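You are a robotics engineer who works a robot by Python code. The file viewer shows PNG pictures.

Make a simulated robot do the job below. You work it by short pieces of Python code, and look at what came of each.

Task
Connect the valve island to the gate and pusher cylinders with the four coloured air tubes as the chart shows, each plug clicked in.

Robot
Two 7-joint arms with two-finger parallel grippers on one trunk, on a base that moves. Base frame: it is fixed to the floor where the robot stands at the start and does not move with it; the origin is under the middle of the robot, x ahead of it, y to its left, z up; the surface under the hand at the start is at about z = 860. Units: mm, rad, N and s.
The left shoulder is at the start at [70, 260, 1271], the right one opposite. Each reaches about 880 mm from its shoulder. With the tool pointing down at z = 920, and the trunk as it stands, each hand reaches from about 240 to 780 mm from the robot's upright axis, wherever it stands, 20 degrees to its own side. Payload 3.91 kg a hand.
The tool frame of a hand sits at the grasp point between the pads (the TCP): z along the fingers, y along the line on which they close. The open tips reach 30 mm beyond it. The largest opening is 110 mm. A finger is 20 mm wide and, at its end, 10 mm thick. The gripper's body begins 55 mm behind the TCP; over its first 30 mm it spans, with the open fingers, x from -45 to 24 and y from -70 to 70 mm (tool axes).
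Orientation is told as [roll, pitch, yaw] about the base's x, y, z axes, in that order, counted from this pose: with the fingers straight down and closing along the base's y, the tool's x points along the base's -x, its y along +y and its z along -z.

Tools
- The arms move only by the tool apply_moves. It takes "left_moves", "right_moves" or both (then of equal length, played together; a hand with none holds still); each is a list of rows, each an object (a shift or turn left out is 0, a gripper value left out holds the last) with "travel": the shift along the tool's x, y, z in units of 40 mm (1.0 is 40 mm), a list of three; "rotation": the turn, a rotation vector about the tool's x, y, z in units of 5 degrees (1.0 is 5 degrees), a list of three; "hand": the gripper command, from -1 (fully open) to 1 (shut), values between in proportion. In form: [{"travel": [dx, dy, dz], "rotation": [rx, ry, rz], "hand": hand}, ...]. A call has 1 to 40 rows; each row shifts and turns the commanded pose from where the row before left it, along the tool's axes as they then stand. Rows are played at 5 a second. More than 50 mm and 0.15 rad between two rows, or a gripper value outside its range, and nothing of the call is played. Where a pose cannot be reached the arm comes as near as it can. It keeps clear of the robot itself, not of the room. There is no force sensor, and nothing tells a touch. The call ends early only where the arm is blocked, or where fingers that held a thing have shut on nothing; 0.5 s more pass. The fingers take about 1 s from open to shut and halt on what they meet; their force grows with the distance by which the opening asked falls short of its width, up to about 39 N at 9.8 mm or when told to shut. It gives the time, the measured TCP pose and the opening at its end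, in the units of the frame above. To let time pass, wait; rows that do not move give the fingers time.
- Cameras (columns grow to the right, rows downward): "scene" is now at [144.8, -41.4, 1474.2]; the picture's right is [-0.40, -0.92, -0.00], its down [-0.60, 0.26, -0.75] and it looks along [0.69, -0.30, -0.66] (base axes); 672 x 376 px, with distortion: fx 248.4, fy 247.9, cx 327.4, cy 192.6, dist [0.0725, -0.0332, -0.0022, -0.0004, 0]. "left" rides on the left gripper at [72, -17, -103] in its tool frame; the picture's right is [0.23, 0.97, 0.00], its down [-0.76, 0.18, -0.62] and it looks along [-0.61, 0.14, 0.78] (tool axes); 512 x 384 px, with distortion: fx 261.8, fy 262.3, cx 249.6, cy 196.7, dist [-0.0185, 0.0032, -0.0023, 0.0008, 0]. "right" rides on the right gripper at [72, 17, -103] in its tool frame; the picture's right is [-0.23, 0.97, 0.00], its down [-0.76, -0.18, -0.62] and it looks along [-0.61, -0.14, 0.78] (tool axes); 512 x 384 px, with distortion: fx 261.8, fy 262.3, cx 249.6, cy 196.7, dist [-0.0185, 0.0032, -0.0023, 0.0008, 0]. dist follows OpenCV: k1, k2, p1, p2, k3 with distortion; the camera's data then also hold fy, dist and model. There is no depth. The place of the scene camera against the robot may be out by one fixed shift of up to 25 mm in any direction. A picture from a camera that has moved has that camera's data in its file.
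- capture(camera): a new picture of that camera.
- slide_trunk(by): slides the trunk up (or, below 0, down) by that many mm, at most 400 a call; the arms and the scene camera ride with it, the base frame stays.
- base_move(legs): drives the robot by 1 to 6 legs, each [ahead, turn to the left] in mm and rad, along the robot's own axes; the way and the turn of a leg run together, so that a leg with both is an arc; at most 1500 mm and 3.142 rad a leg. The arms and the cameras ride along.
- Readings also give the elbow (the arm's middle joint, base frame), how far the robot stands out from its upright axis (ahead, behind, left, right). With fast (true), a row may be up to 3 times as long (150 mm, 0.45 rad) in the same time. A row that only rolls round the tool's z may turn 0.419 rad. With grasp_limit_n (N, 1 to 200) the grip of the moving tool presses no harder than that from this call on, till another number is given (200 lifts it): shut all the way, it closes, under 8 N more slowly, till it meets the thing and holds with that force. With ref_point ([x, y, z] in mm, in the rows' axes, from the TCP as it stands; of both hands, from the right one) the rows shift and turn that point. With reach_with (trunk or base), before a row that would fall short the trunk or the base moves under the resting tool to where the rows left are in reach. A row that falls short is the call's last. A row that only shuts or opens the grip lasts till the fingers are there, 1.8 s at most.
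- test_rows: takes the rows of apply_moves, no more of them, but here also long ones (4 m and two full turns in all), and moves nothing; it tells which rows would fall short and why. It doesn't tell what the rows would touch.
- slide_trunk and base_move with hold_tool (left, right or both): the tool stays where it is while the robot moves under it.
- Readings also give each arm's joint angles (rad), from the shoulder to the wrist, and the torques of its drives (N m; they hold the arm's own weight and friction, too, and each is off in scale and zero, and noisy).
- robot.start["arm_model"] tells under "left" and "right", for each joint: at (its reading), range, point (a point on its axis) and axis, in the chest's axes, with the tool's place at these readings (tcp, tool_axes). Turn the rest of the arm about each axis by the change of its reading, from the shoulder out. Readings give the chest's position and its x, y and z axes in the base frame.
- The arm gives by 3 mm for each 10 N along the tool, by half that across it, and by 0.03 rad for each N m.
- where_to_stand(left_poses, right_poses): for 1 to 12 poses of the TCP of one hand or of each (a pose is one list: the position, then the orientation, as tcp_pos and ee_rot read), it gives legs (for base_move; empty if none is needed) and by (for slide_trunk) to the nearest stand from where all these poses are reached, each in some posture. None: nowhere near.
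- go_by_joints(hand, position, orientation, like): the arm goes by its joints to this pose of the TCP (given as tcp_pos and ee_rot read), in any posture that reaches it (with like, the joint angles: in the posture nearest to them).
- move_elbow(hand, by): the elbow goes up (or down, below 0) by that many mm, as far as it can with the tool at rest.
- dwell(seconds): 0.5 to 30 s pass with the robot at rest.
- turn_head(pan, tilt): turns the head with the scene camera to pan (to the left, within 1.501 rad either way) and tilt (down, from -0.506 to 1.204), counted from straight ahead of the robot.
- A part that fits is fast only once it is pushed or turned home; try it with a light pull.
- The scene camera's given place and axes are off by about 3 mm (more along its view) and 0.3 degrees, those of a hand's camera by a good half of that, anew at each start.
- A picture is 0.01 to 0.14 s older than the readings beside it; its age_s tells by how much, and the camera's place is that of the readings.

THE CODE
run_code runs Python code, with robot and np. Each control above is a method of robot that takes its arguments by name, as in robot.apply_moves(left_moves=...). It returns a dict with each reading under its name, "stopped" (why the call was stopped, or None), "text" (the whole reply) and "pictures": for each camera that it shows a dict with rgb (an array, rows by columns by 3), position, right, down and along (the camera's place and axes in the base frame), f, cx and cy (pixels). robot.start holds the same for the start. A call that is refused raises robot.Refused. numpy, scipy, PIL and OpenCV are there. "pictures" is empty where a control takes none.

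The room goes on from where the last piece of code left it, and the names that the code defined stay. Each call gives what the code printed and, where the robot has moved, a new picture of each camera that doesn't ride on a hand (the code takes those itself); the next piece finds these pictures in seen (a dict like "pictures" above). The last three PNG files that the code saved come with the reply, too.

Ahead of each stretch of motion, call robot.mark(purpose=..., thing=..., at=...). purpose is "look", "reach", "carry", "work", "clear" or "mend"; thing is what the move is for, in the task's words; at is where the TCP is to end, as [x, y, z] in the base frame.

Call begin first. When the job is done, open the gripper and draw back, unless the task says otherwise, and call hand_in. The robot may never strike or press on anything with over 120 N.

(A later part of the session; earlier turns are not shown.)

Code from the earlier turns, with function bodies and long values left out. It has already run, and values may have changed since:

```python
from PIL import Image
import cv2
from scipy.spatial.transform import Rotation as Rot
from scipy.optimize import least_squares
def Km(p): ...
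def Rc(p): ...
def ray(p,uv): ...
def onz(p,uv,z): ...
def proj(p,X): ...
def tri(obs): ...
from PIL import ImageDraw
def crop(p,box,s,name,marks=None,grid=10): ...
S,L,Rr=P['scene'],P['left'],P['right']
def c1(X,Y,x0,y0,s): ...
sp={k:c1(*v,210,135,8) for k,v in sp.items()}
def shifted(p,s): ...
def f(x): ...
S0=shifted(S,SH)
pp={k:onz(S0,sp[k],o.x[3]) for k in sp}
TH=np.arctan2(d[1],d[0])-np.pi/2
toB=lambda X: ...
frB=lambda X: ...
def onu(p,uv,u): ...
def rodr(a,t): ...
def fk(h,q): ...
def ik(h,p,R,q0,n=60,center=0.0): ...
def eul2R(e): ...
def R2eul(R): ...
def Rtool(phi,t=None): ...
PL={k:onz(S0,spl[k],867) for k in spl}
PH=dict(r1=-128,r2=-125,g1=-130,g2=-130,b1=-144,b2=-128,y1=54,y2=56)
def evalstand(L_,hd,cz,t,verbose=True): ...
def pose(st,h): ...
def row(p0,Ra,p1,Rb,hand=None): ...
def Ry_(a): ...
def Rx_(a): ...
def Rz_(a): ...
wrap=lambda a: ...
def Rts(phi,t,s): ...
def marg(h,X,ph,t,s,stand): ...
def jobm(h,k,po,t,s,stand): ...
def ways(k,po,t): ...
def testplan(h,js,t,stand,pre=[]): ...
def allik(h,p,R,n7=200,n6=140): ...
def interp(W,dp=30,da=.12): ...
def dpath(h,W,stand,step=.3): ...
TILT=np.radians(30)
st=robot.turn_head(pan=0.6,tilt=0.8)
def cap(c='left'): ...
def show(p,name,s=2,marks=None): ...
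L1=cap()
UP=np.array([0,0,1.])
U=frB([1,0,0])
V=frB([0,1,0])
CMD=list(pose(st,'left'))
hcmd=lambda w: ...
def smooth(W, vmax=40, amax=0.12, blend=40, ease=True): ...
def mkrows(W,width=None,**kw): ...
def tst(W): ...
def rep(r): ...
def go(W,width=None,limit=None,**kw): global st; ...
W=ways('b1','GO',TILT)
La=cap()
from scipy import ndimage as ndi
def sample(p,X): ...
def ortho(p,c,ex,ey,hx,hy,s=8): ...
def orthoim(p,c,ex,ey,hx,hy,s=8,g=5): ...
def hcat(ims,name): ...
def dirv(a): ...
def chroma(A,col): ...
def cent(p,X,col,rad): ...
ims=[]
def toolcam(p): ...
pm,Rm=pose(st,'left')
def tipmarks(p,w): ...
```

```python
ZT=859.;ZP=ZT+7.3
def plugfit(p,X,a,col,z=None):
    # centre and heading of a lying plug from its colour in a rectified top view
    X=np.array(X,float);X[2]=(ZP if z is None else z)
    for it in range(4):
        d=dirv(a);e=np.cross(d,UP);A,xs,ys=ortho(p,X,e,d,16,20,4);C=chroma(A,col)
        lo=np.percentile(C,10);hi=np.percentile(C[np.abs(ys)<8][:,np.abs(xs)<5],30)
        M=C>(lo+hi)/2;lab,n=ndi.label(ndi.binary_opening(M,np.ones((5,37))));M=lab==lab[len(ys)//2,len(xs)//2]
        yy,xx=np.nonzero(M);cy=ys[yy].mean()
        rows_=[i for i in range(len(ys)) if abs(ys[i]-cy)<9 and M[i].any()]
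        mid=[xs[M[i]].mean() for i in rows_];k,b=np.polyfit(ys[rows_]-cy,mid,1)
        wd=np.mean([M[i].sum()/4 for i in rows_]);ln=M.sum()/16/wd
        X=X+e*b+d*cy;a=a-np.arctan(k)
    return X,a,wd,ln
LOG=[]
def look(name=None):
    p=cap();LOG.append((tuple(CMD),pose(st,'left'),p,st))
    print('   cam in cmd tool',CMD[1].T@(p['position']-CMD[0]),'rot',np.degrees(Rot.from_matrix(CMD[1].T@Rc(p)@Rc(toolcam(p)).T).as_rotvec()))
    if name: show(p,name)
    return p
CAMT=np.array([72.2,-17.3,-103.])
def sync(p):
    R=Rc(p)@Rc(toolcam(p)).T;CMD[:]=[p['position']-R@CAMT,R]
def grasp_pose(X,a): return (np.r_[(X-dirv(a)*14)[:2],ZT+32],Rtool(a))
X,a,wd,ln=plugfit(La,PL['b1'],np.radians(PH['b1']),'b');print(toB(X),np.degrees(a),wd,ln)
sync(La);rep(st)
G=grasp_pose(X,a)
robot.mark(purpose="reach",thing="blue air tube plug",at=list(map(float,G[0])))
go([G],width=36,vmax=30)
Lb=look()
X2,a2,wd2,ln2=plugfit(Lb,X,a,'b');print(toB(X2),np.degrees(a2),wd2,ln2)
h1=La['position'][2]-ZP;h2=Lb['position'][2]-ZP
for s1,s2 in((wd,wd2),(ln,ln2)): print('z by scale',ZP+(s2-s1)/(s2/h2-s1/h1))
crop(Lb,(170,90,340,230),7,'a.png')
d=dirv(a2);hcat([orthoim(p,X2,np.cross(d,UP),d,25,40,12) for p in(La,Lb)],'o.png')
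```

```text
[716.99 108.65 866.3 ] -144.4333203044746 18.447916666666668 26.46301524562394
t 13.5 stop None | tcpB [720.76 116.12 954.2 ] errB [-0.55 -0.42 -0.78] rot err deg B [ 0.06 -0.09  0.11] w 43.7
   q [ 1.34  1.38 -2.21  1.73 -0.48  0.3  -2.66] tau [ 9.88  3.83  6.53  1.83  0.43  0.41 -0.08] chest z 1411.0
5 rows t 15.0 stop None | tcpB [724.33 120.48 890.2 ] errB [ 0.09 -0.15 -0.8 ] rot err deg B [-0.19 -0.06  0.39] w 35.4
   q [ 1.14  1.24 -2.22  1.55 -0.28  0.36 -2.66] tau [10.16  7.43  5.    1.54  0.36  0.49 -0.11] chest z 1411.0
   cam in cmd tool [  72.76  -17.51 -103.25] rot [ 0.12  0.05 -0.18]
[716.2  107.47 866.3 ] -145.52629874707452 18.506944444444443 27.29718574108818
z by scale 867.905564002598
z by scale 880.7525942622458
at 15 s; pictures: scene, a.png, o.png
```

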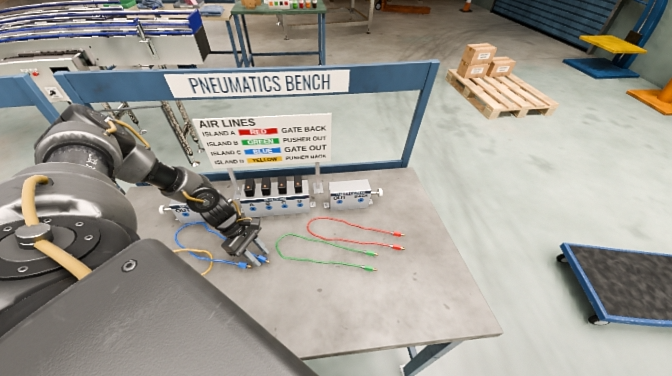

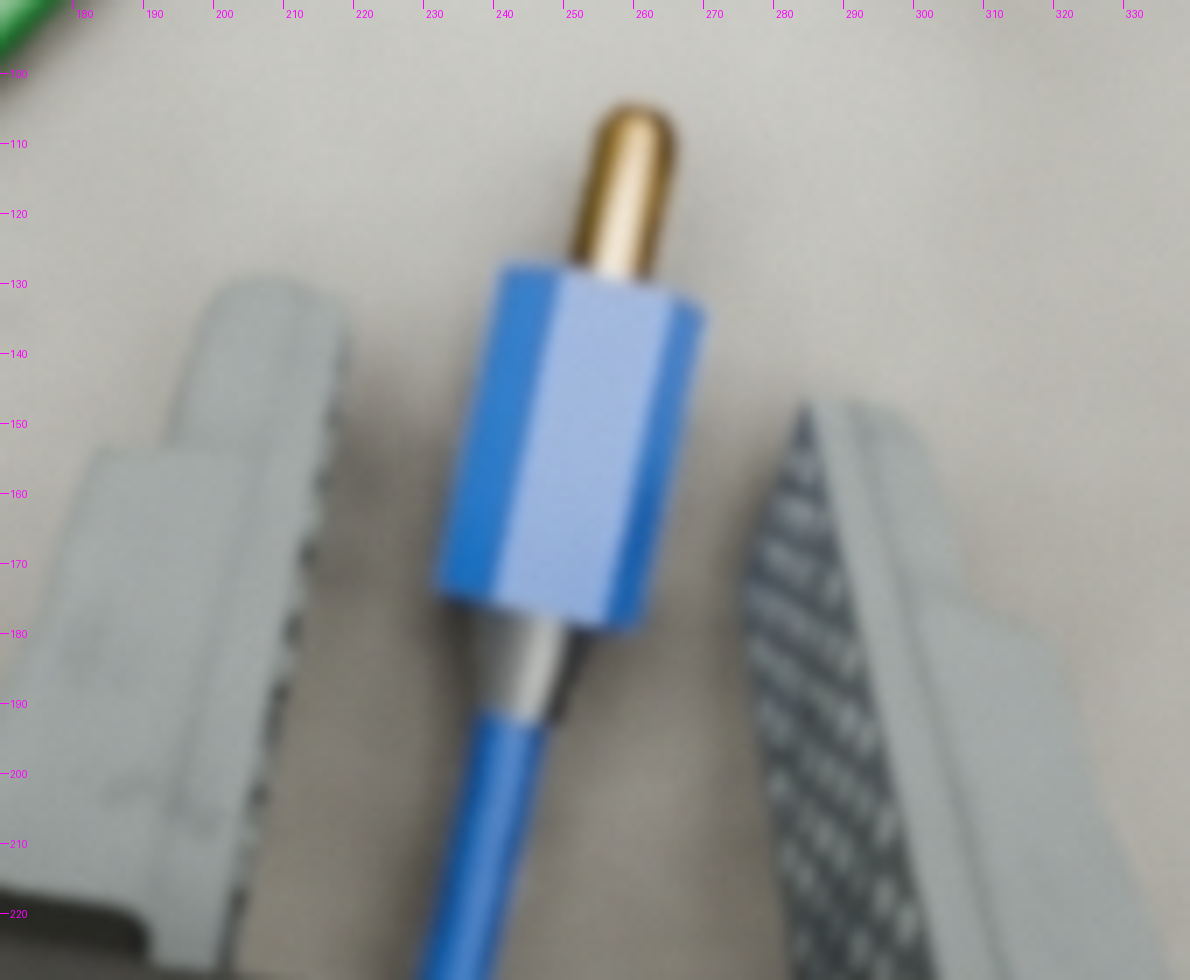

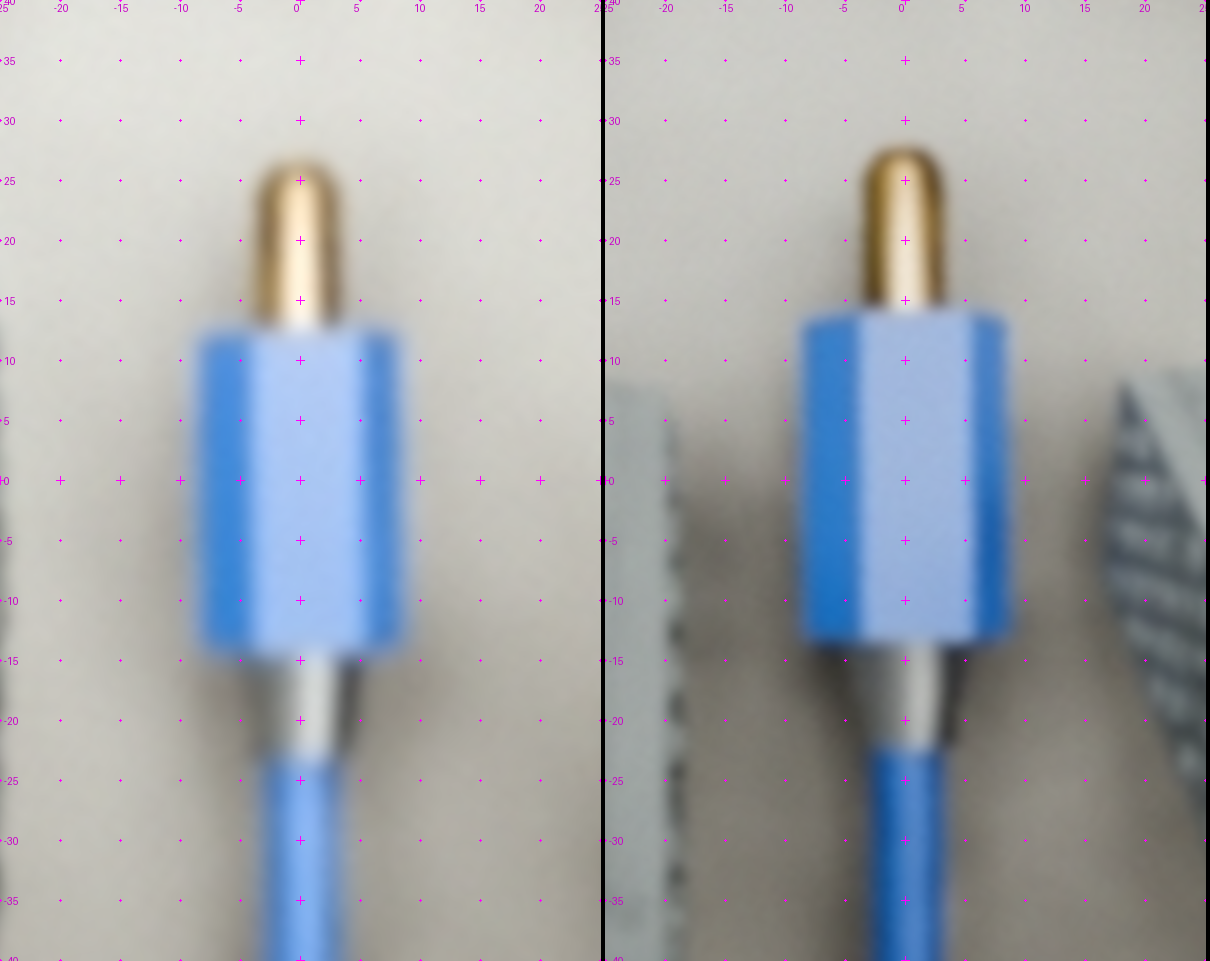

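```python
def grip(w):
    global st
    st=robot.apply_moves(left_moves=[dict(hand=hcmd(w))]);rep(st)
grip(0)
Lc=look();crop(Lc,(170,90,340,230),7,'a.png')
```

```text
t 15.7 stop None | tcpB [724.21 120.75 890.2 ] errB [-0.03  0.13 -0.8 ] rot err deg B [-0.14  0.03  0.33] w 15.2
   q [ 1.14  1.24 -2.22  1.55 -0.28  0.36 -2.66] tau [10.71  7.03  5.04  1.43  0.63  0.41 -0.1 ] chest z 1411.0
   cam in cmd tool [  72.54  -17.41 -103.27] rot [ 0.07  0.03 -0.21]
at 16 s; pictures: scene, a.png
```

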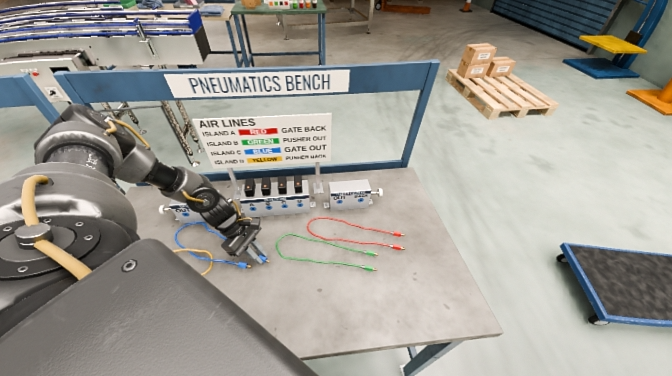

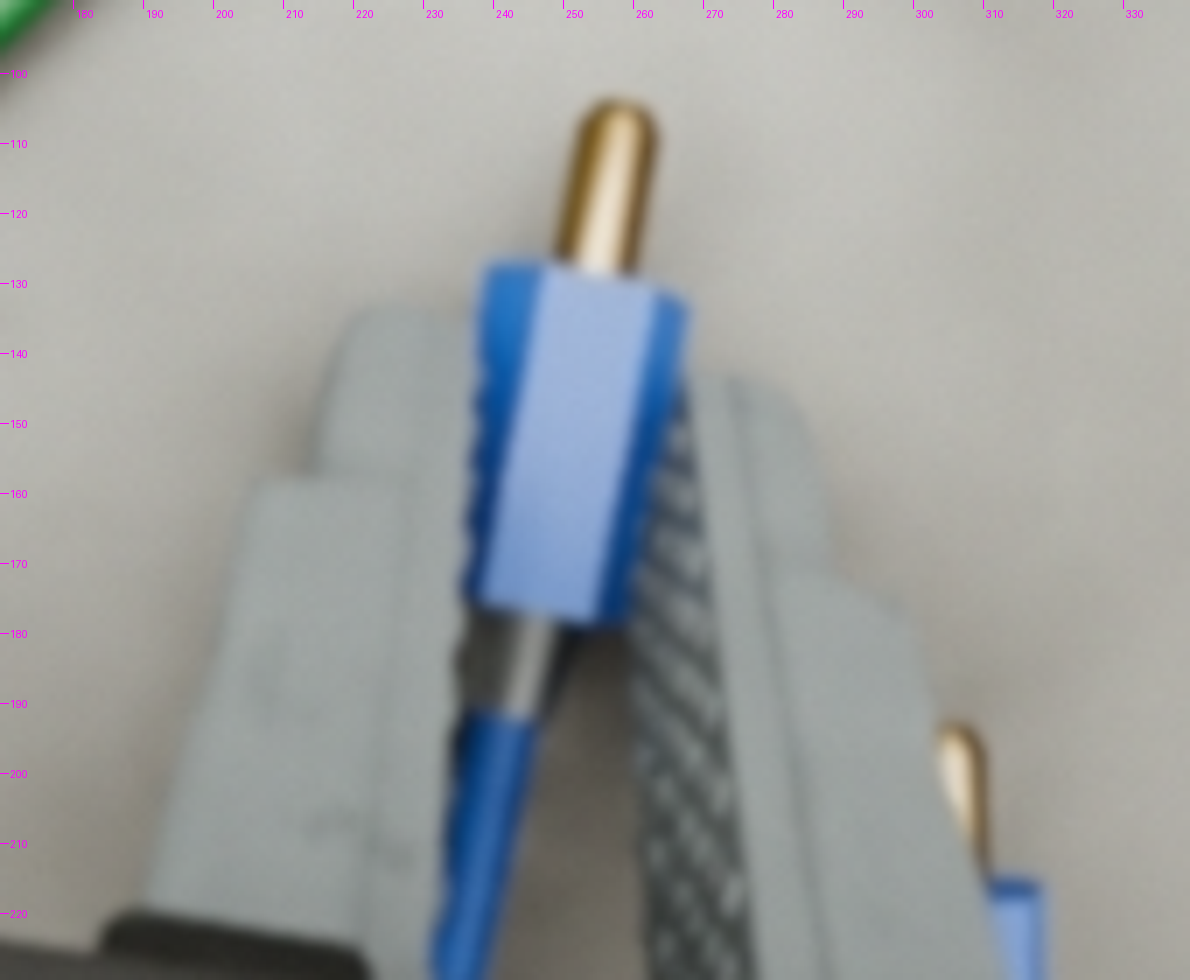

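```python
def at(u,v,z,adeg=0):
    # TCP pose for plug centre at bench coords, heading relative to the bench's inward axis
    a=TH+np.radians(adeg);return (frB([u,v,z])-dirv(a)*14+UP*24.5,Rtool(a))
PB_={k:toB(v) for k,v in pp.items()}
g=PB_['GO']
robot.mark(purpose="carry",thing="blue air tube plug to gate cylinder OUT",at=list(map(float,at(g[0]-13,g[1],910)[0])))
go([at(714,112,940,-118),at(670,240,1010,-60),at(715,g[1]-10,970,-5),at(g[0]-27-60,g[1],915)],vmax=42,blend=50)
Ld=look();show(Ld,'l.png',marks=proj(Ld,np.array(list(pp.values()))))
```

```text
22 rows t 20.6 stop None | tcpB [795.02 375.57 942.1 ] errB [-0.17  1.96  2.6 ] rot err deg B [-0.    0.15  0.23] w 15.2
   q [ 1.36  1.71 -2.54  1.69  0.05 -0.37 -1.05] tau [ 1.38  4.13  4.55  0.39  0.94 -0.24 -0.14] chest z 1410.7
   cam in cmd tool [  72.97  -18.84 -104.87] rot [ 0.16 -0.13 -0.22]
at 21 s; pictures: scene, l.png
```

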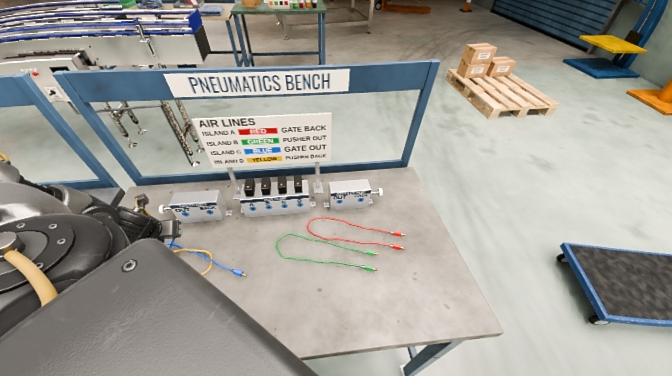

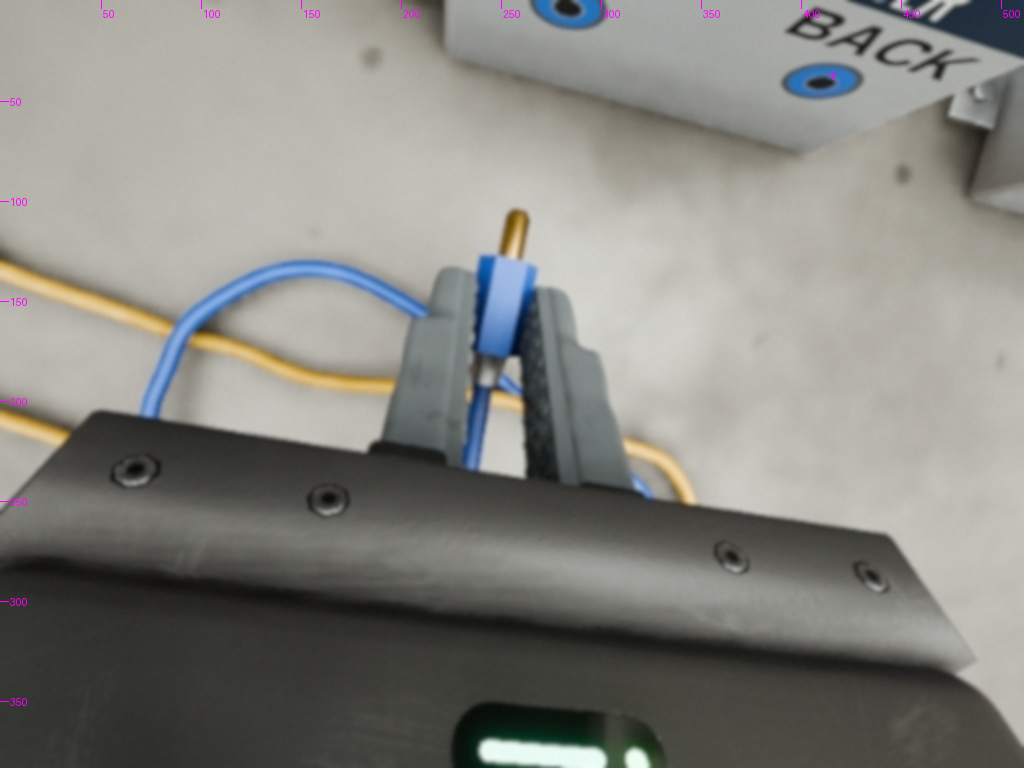

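```python
def rays(p,uv):
    n=cv2.undistortPointsIter(np.array(uv,float)[:,None],Km(p),np.array(p['dist'],float),None,None,(3,100,1e-9))[:,0]
    return np.c_[n,np.ones(len(n))]@Rc(p).T
def ringfit(p,X,R1=10.,nrm=None):
    # outer edge of the blue ring in the plane through X; returns centre, radius, rms, n, pixel pts
    nrm=U if nrm is None else nrm;e1=np.cross(UP,nrm)
    X=np.array(X,float);o=np.array(p['position']);d=rays(p,[cent(p,X,'b',13)])[0];X=o+d*((X-o)@nrm)/(d@nrm)
    th=np.linspace(0,2*np.pi,90,endpoint=False);D=np.cos(th)[:,None]*e1+np.sin(th)[:,None]*UP
    for it in range(4):
        uv=proj(p,X+R1*D);tg=np.roll(uv,-1,0)-np.roll(uv,1,0);nn=np.c_[tg[:,1],-tg[:,0]];nn/=np.linalg.norm(nn,axis=1)[:,None]
        nn*=np.sign(((uv-uv.mean(0))*nn).sum(1))[:,None]
        ts=np.arange(-3.5,4.01,.125);Q=uv[:,None]+ts[None,:,None]*nn[:,None]
        C=ndi.map_coordinates(chroma(p['rgb'],'b'),[Q[...,1],Q[...,0]],order=3,mode='nearest')
        hi=np.percentile(C.max(1),60);lo=np.percentile(C.min(1),40);mid=(hi+lo)/2;pts=[]
        for i in range(len(th)):
            if Q[i].min()<0 or Q[i,:,0].max()>511 or C[i].max()<lo+.8*(hi-lo):continue
            j=np.nonzero((C[i,:-1]>mid)&(C[i,1:]<=mid))[0]
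            if len(j)==1: j=j[0];pts.append(uv[i]+nn[i]*(ts[j]+.125*(C[i,j]-mid)/(C[i,j]-C[i,j+1])))
        pts=np.array(pts);dd=rays(p,pts);Y=o+dd*(((X-o)@nrm)/(dd@nrm))[:,None]-X;y=np.c_[Y@e1,Y@UP]
        s=least_squares(lambda x:np.hypot(*(y-x[:2]).T)-x[2],[0,0,R1],loss='soft_l1',f_scale=.1)
        X=X+s.x[0]*e1+s.x[1]*UP;R1=s.x[2]
    s2=least_squares(lambda x:(np.hypot((y[:,0]-x[0])/x[2],(y[:,1]-x[1])/x[3])-1)*10,[0,0,R1,R1],loss='soft_l1',f_scale=.1)
    return X,R1,s2.x[2:],np.std(s.fun),len(pts)
def edgefit(p,a,b,n=30,w=5):
    a=np.array(a,float);b=np.array(b,float);t=(b-a)/np.linalg.norm(b-a);nn=np.array([-t[1],t[0]]);ts=np.arange(-w,w+.01,.125)
    Gm=ndi.gaussian_filter(p['rgb'].astype(float).mean(2),.7);pts=[]
    for s in np.linspace(0,1,n):
        c=a+(b-a)*s;Q=c+ts[:,None]*nn;v=np.abs(np.gradient(ndi.map_coordinates(Gm,[Q[:,1],Q[:,0]],order=3,mode='nearest')));pts.append(Q[v.argmax()])
    return np.array(pts)
for k in('GO','GB'):
    r=ringfit(Ld,frB([902,PB_[k][1],908]));print(k,toB(r[0]),r[1:])
    print('   with scene',toB(tri([(Ld,proj(Ld,r[0])[0]),(S0,sp[k])])[0]))
crop(Ld,(210,0,450,90),7,'a.png')
hcat([orthoim(Ld,frB([902,333,895]),-V,UP,80,45,10,10)],'o.png')
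```

```text
GO [902.   371.65 896.26] (np.float64(9.99100629263166), array([9.99, 9.98]), np.float64(0.026871666099185683), 46)
   with scene [892.75 373.07 914.34]
GB [902.   285.8  897.26] (np.float64(9.765680759591598), array([9.71, 9.84]), np.float64(0.05907665747815055), 74)
   with scene [895.38 293.49 911.44]
at 21 s; pictures: a.png, o.png
```

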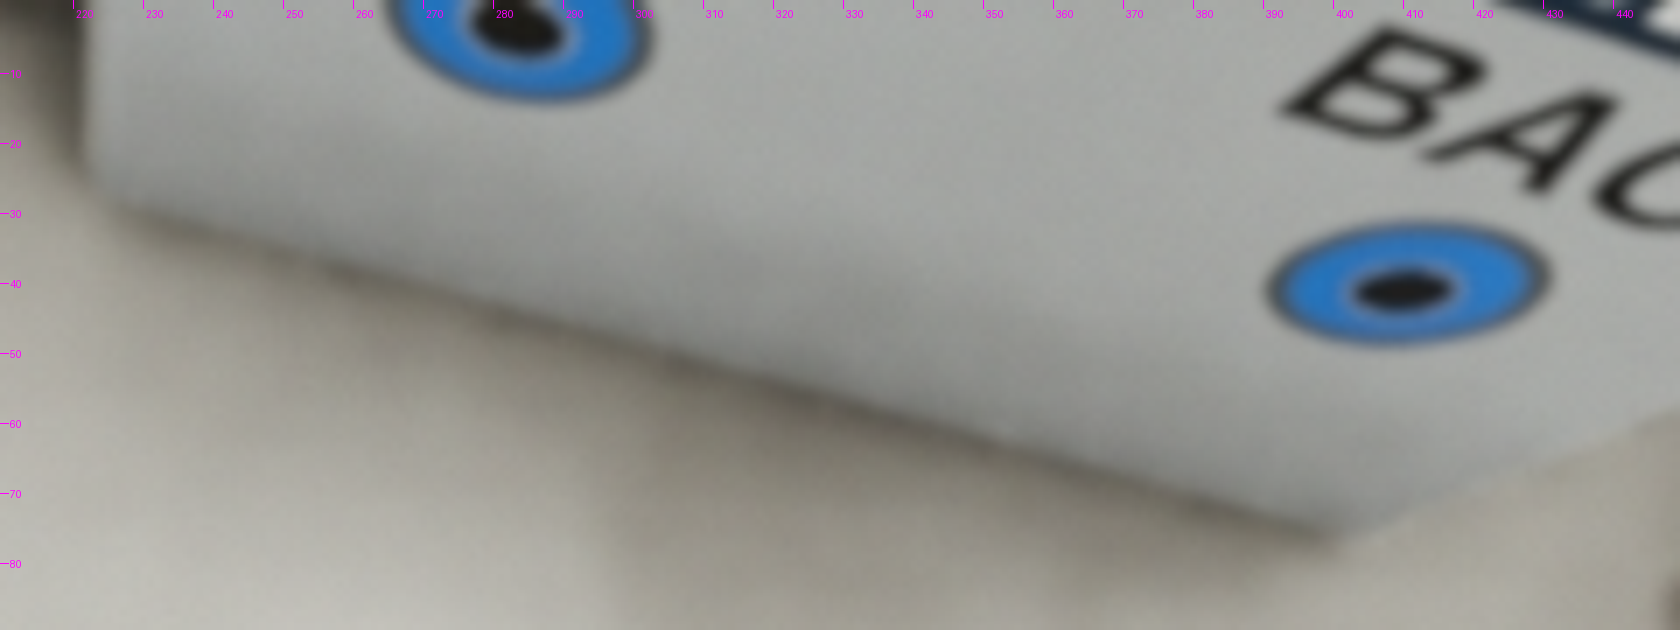

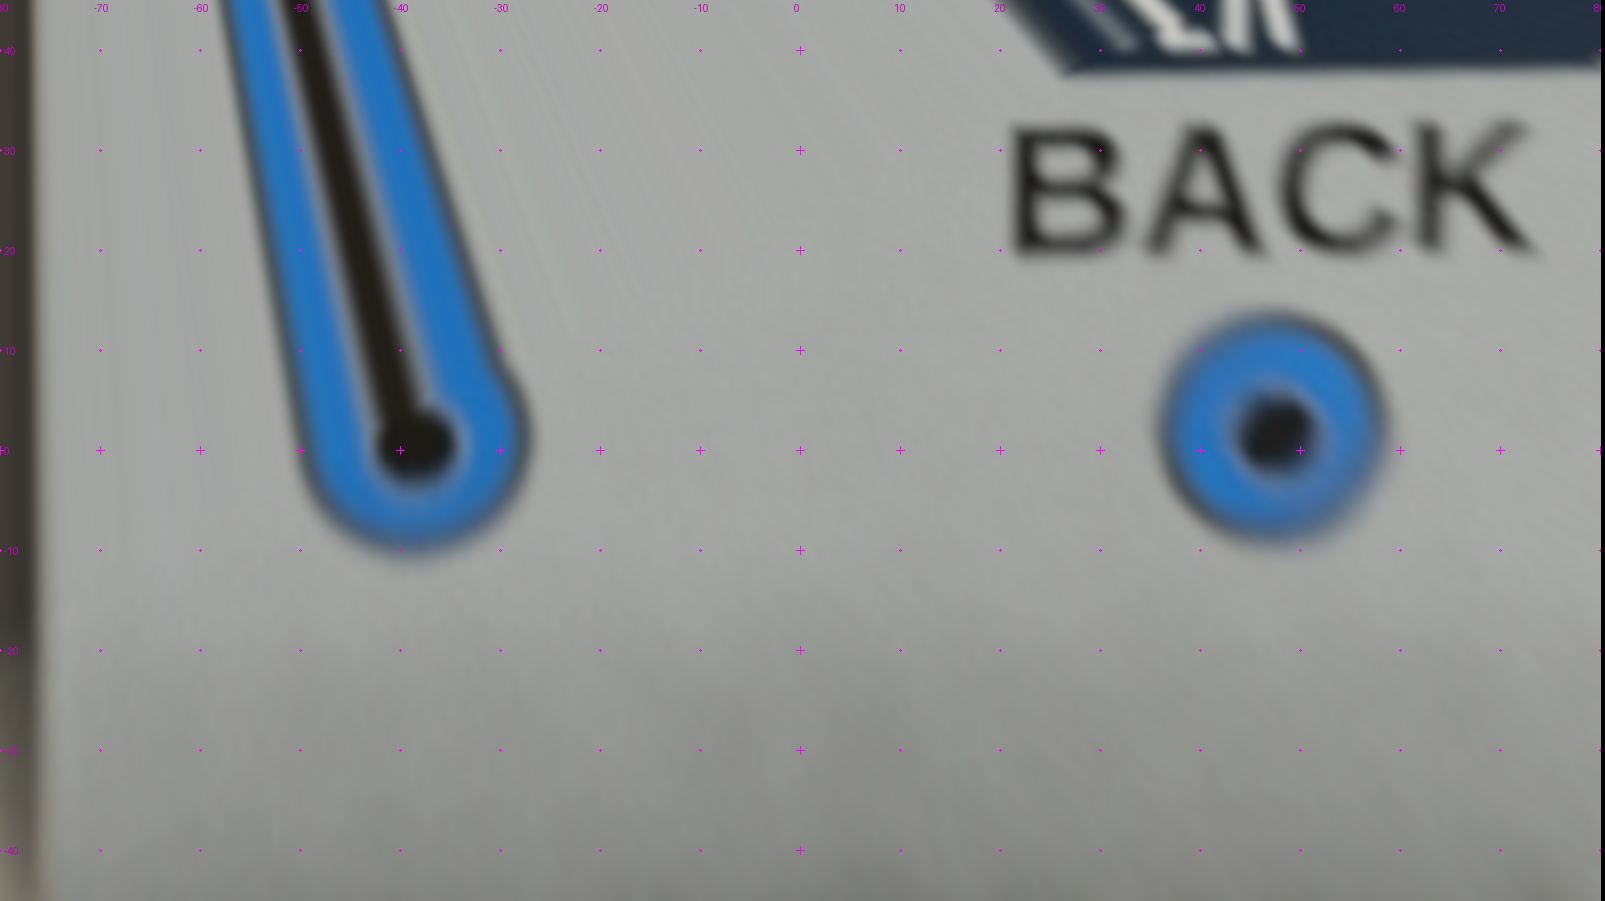

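```python
E=edgefit(Ld,(232,29.5),(396,74.5),w=2.5)
def footline(p,E,z=None):
    Y=np.array([toB(onz(p,e,ZT if z is None else z)) for e in E]);k,b=np.polyfit(Y[:,1],Y[:,0],1);print('foot u',Y[:,0].mean(),'at v',Y[:,1].mean(),'deg',-np.degrees(k),'rms',np.std(Y[:,0]-k*Y[:,1]-b));return Y[:,0].mean()
uf=footline(Ld,E)
for k in('GO','GB'):
    r=ringfit(Ld,frB([uf,PB_[k][1],908]),9.3);print(k,toB(r[0]),r[1:])
print(toB(Ld['position']))
sync(Ld)
go([at(895-27-15,372,909)],vmax=25)
Le=look('l.png')
```

```text
foot u 896.259321752214 at v 335.26359783353126 deg 0.15787827667379625 rms 0.37772968002879337
GO [896.26 372.89 906.45] (np.float64(9.393949724993911), array([9.4 , 9.38]), np.float64(0.025265086734646346), 46)
GB [896.26 292.17 907.39] (np.float64(9.182330609204321), array([9.13, 9.25]), np.float64(0.05554113442278564), 74)
[ 805.94  392.45 1066.8 ]
4 rows t 22.7 stop None | tcpB [840.49 371.04 932.7 ] errB [ 1.49 -0.96 -0.8 ] rot err deg B [0.05 0.15 0.14] w 15.2
   q [ 1.27  1.59 -2.47  1.54  0.04 -0.29 -0.94] tau [ 3.56  5.46  4.09 -0.22  0.91 -0.28 -0.02] chest z 1409.9
   cam in cmd tool [  72.    -16.08 -102.19] rot [ 0.14 -0.14 -0.12]
at 23 s; pictures: scene, l.png
```

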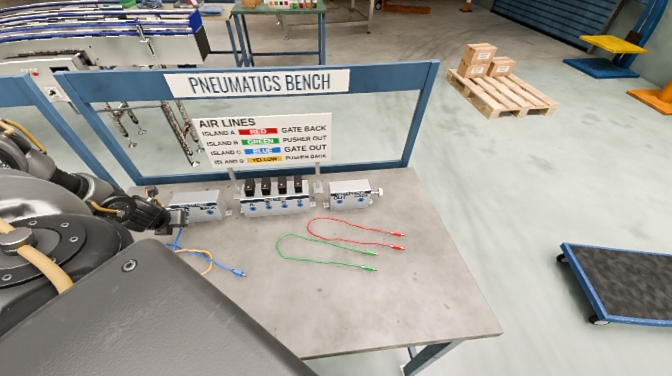

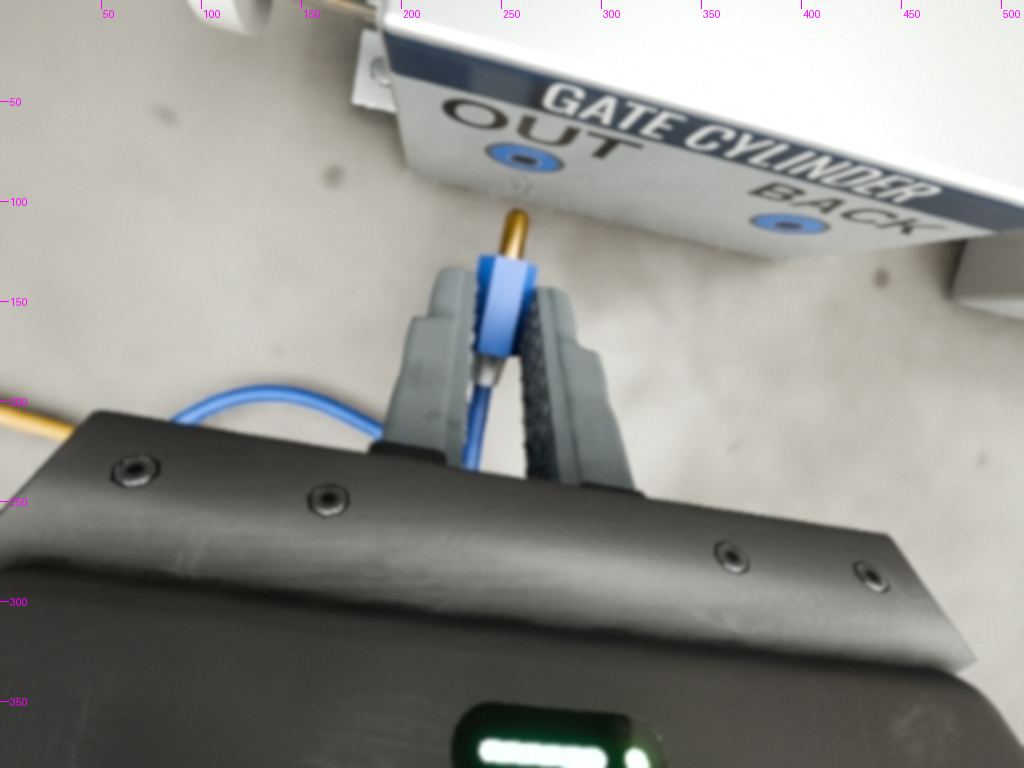

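```python
def spot(p,uv,r=7):
    Gm=p['rgb'].astype(float).mean(2);u,v=uv;x0,y0=int(round(u)),int(round(v));r=int(r)
    yy,xx=np.mgrid[max(0,y0-r):y0+r+1,x0-r:min(512,x0+r+1)];z=Gm[yy,xx]
    def f(x):
        dx,dy=xx-x[0],yy-x[1];return (x[2]+x[3]*dx+x[4]*dy-x[5]*np.exp(-((dx*x[6])**2+(dx*x[7]+dy*x[8])**2)**1.5)-z).ravel()
    return least_squares(f,[u,v,z.mean(),0,0,20,.3,0,.3]).x[:2]
obs={}
for i,(a_,b_,r_) in enumerate([((185.5,28),(166.5,87.5),11),((451,86.5),(440,138.5),9),((499,180),(491,229),7)]):
    obs['s%d'%i]=[spot(Ld,a_,r_),spot(Le,b_,r_)]
for k in('GO','GB'):
    obs[k]=[]
    for p in(Ld,Le):
        r=ringfit(p,frB([895.6,PB_[k][1],908]),9.3);obs[k].append(proj(p,r[0])[0]);print(k,toB(r[0]),r[1:],'R/depth',r[2][0]/(p['position'][2]-r[0][2]))
    obs[k][1]=spot(Le,obs[k][1],6) if False else obs[k][1]
print(obs)
def pert(p,x):
    q=dict(p);R=Rot.from_rotvec(x[3:]).as_matrix()@Rc(p);q.update(position=p['position']+x[:3],right=R[:,0],down=R[:,1],along=R[:,2]);return q
keys=list(obs)
def f(x):
    c=[pert(Ld,x[:6]),pert(Le,x[6:12])];r=list(x[:12]/np.tile([.6]*3+[.0012]*3,2))+[(x[12]-859.5)/1.2]
    for i,k in enumerate(keys):
        X=np.r_[x[14+2*i:16+2*i],x[12]+(x[13] if k[0]!='s' else 0)]
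        for j in(0,1): r+=list((proj(c[j],X)[0]-obs[k][j])/.15)
    return np.array(r)
x0=np.r_[np.zeros(12),859,49,np.ravel([onz(Ld,obs[k][0],859 if k[0]=='s' else 908)[:2] for k in keys])]
o=least_squares(f,x0,x_scale='jac');print(o.x[:14],np.sqrt(np.diag(np.linalg.inv(o.jac.T@o.jac)))[12:14],o.fun)
print([toB(np.r_[o.x[14+2*i:16+2*i],0]) for i in range(5)])
crop(Le,(215,55,305,195),8,'a.png')
pc=np.r_[(CMD[0]+U*14)[:2],908]
hcat([orthoim(Le,pc+U*20,-V,U,25,40,12)],'o.png')
```

```text
GO [895.6  373.03 907.62] (np.float64(9.325377164438791), array([9.33, 9.32]), np.float64(0.02508057536958517), 46) R/depth 0.058595249171128704
GO [895.6  372.76 904.96] (np.float64(9.469363108370406), array([9.41, 9.6 ]), np.float64(0.10433520381394759), 66) R/depth 0.06149691154308621
GB [895.6  292.9  908.55] (np.float64(9.115330290940982), array([9.06, 9.18]), np.float64(0.055135151011558046), 74) R/depth 0.05724280606507335
GB [895.6  291.29 906.69] (np.float64(9.706291784728917), array([9.63, 9.81]), np.float64(0.2986171581441773), 68) R/depth 0.06361606703225946
{'s0': [array([185.45,  28.53]), array([166.33,  87.66])], 's1': [array([451.02,  86.66]), array([440.23, 138.74])], 's2': [array([499.86, 180.29]), array([490.72, 229.45])], 'GO': [array([283.43,   2.95]), array([261.79,  78.87])], 'GB': [array([410.09,  40.57]), array([393.9 , 111.62])]}
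[ -0.14   0.15   0.38   0.     0.    -0.     0.14  -0.15  -0.44  -0.    -0.     0.   859.75  50.24] [1.15 0.63] [-0.23  0.25  0.63  0.11  0.08 -0.62  0.23 -0.25 -0.73 -0.01 -0.18  0.63  0.21 -0.2  -0.42  0.21  0.42 -0.12  0.35  0.1  -0.36  0.17  0.16 -0.17 -0.16  0.18
  0.38 -0.19 -0.38 -0.07 -0.36  0.08  0.36]
[array([887.89, 432.82,   0.  ]), array([898.57, 215.49,   0.  ]), array([833.69, 140.26,   0.  ]), array([894.23, 373.29,   0.  ]), array([894.74, 293.62,   0.  ])]
at 23 s; pictures: a.png, o.png
```

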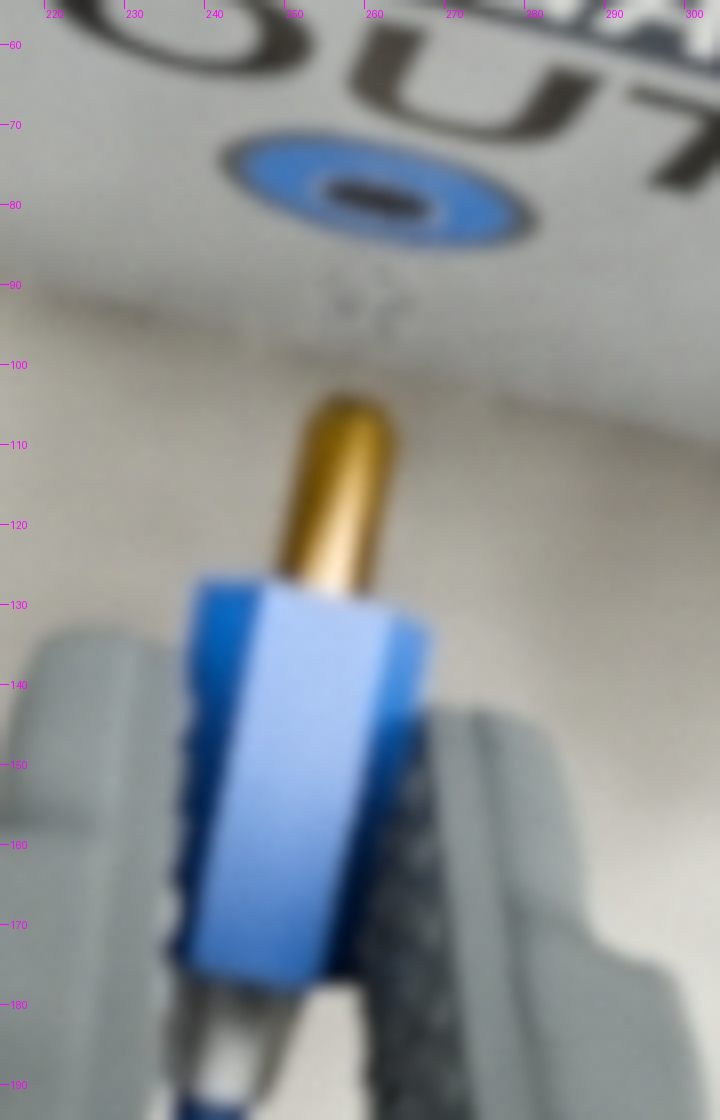

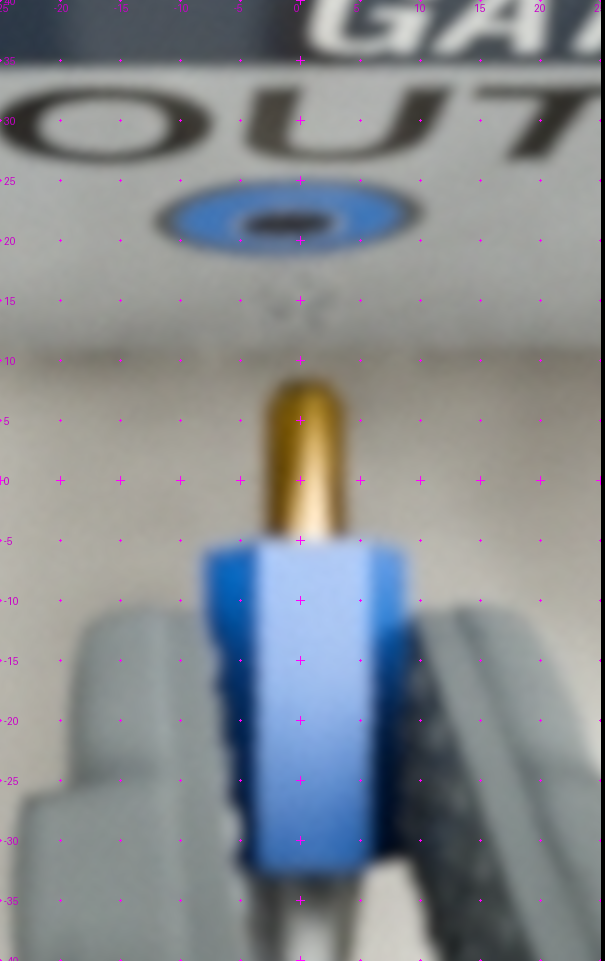

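```python
robot.mark(purpose="work",thing="blue plug into gate cylinder OUT",at=list(map(float,CMD[0]+U*28+V*1.4)))
def steps(offs,width=None):
    # one row per bench-frame offset (cumulative from the present command)
    global st
    p0,R=CMD;p=p0;rows=[]
    for o_ in offs:
        p1=p0+frB(o_);rows.append(row(p,R,p1,R,None if width is None else hcmd(width)));p=p1
    st=robot.apply_moves(left_moves=rows);CMD[0]=p;rep(st)
def topv(p,s=12):
    # rectified top view in the tool frame at plug height, centred 20 mm ahead of the plug centre
    R=Rtool(0);c=R.T@np.array([34,0,-24.0])
    return orthoim(toolcam(p),c,R.T@np.array([0,-1.,0]),R.T@np.array([1.,0,0]),20,40,s)
steps([(6,1.4,.3),(12,1.4,.3),(17,1.4,.3),(22,1.4,.3)])
Lf=look();hcat([topv(Le),topv(Lf)],'o.png')
```

```text
t 24.5 stop None | tcpB [856.73 372.25 933.7 ] errB [-4.27 -1.15 -0.1 ] rot err deg B [ 0.25 -0.14  0.2 ] w 15.2
   q [ 1.27  1.56 -2.46  1.48  0.03 -0.26 -0.92] tau [ 6.37  5.11  6.04 -1.66  1.57 -0.56 -0.12] chest z 1409.8
   cam in cmd tool [  67.45  -15.57 -104.24] rot [ 0.2   0.05 -0.24]
at 24 s; pictures: scene, o.png
```

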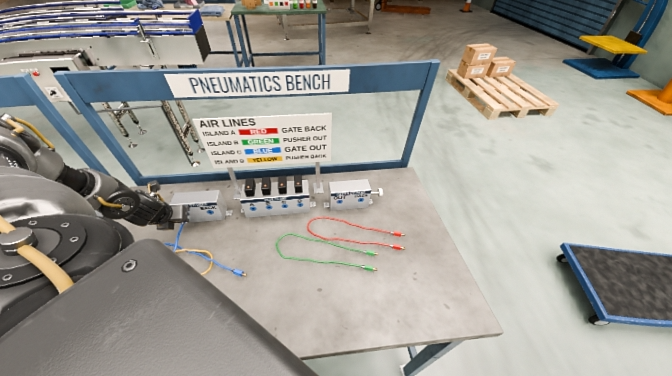

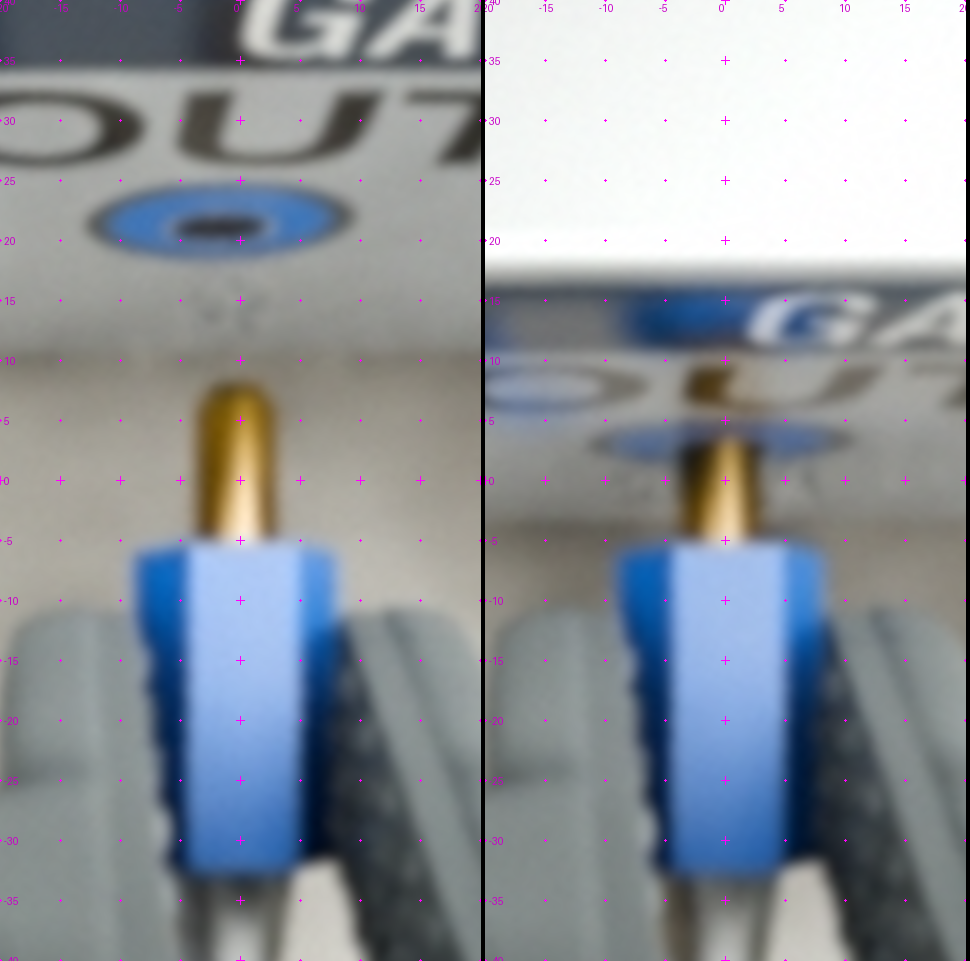

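```python
def force(sa,sb,lever=41):
    q=np.array(sb['left_joint angles']);p,R,pts,axs=fk('left',q);C=np.array(sb['chest axes']).T
    tip=p+R@(Rtool(0).T@np.array([lever,0,-24.]))
    J=np.cross(axs,tip-pts);dt=np.array(sb['left_joint torques'])-np.array(sa['left_joint torques'])
    w=1/np.array([1,1,.7,.7,.25,.25,.15]);F=np.linalg.lstsq(J*w[:,None]/1000,dt*w,rcond=None)[0]
    return toB(C@F),dt-J@F/1000
print(force(LOG[-2][3],st))
r=robot.capture(camera='left');print(r['text'])
Lf2=r['pictures']['left'];hcat([topv(Lf),topv(Lf2)],'o.png');crop(Lf2,(215,70,305,150),12,'a.png')
```

```text
(array([ 4.19, -0.27, -0.2 ]), array([ 1.17,  0.42,  0.33, -0.33, -0.19,  0.13, -0.09]))
taken
at 24 s; pictures: o.png, a.png
```

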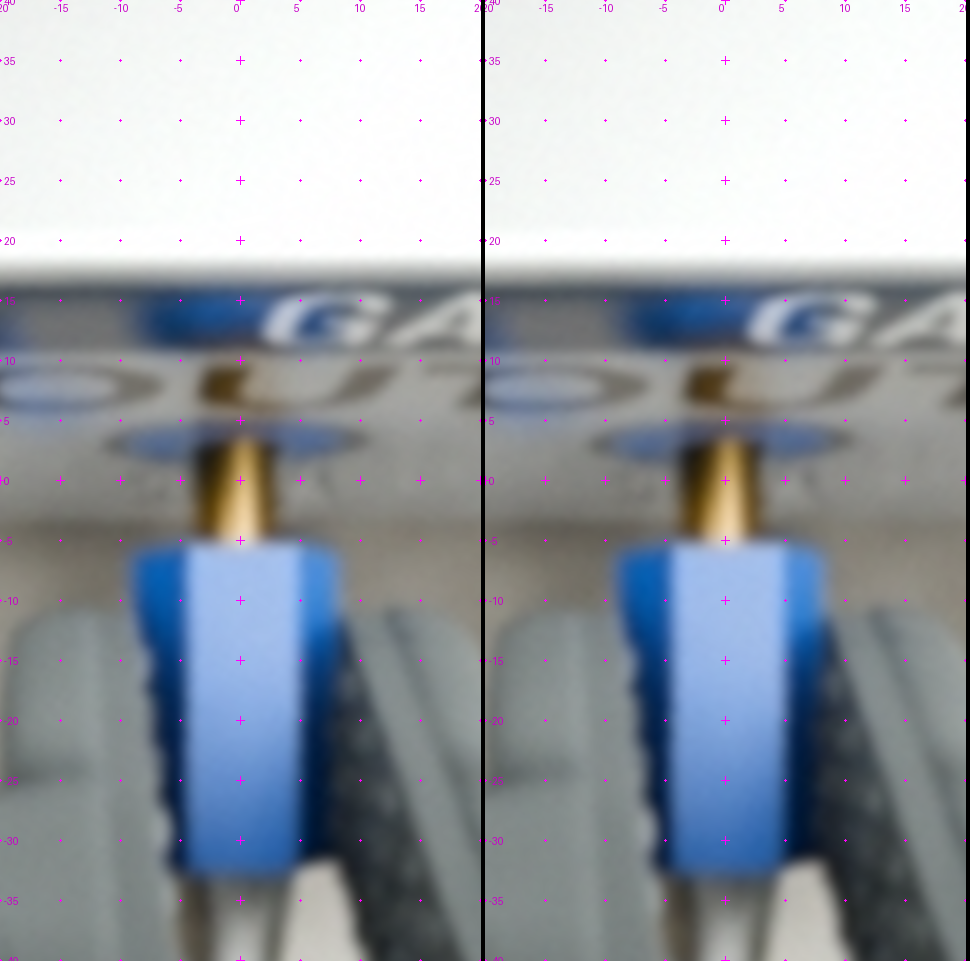

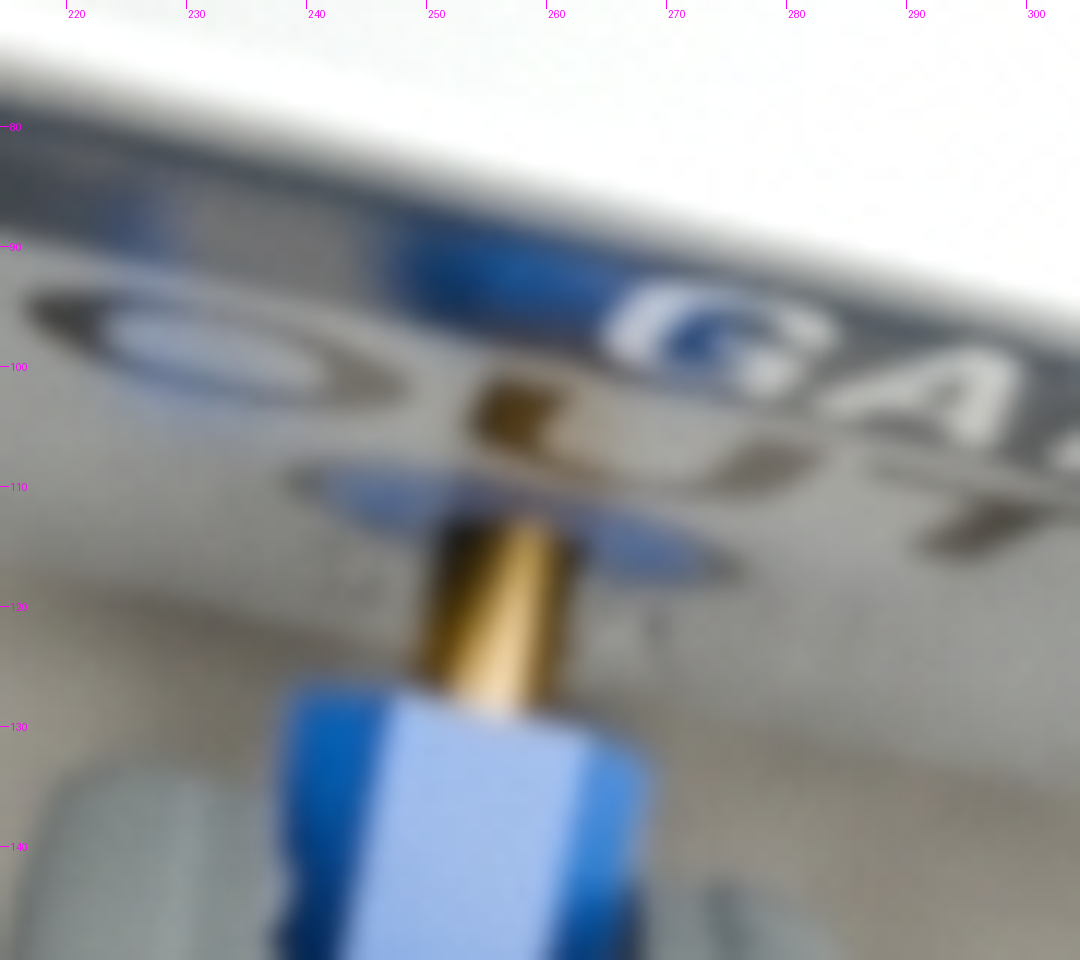

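```python
st_free=LOG[-2][3]
steps([(2,0,0),(4,0,0),(6,0,0),(8,0,0)])
Lg=look();hcat([topv(Lf),topv(Lg)],'o.png');print(force(st_free,st))
```

```text
t 25.4 stop None | tcpB [862.15 373.05 933.3 ] errB [-6.85 -0.35 -0.5 ] rot err deg B [0.15 0.38 0.09] w 15.2
   q [ 1.27  1.54 -2.45  1.45  0.01 -0.23 -0.91] tau [ 7.86  3.85  8.11 -4.43  2.67 -1.46 -0.01] chest z 1410.1
   cam in cmd tool [  67.06  -14.6  -104.81] rot [ 0.25 -0.49 -0.  ]
(array([13.44,  0.95, -4.6 ]), array([ 0.59,  0.37,  0.39, -0.42, -0.13,  0.17, -0.01]))
at 25 s; pictures: scene, o.png
```

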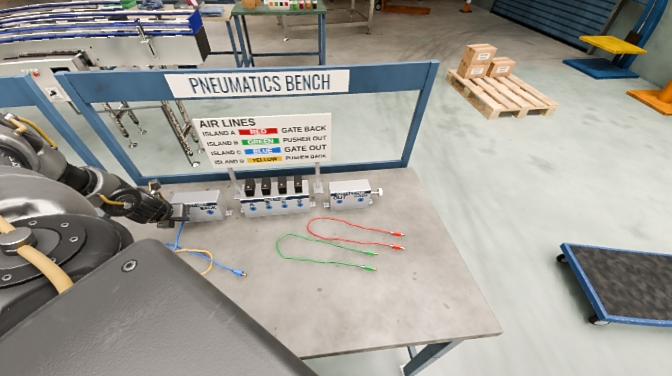

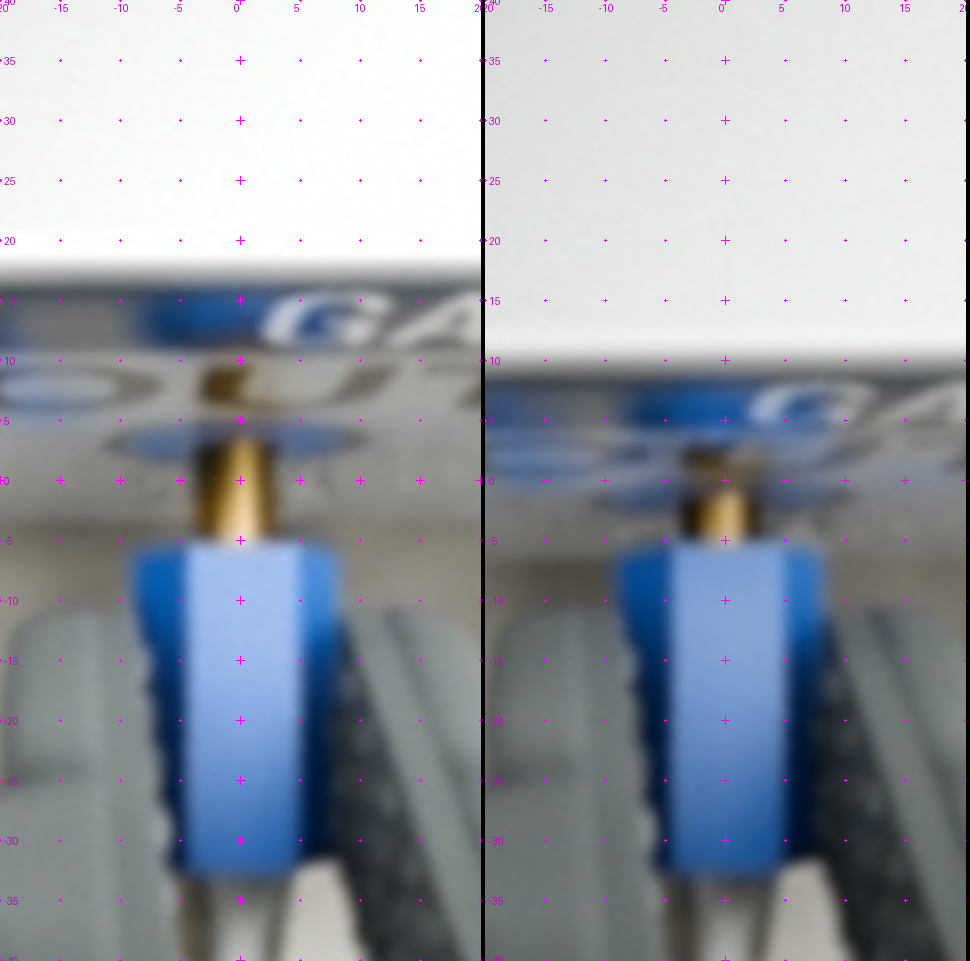

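```python
steps([(2,0,0.2),(4,0,.4),(6.5,0,.6)])
Lh=look();hcat([topv(Lg),topv(Lh)],'o.png');print(force(st_free,st))
```

```text
t 26.4 stop None | tcpB [867.34 372.89 934.3 ] errB [-8.16 -0.51 -0.1 ] rot err deg B [0.15 0.78 0.26] w 15.2
   q [ 1.27  1.54 -2.44  1.44 -0.01 -0.21 -0.9 ] tau [10.02  4.75  9.7  -4.83  3.18 -1.84 -0.21] chest z 1412.0
   cam in cmd tool [  66.07  -15.41 -106.77] rot [ 0.26 -0.8  -0.08]
(array([12.29,  0.47,  1.95]), array([ 1.45,  0.38,  0.8 , -0.42, -0.35,  0.14, -0.2 ]))
at 26 s; pictures: scene, o.png
```

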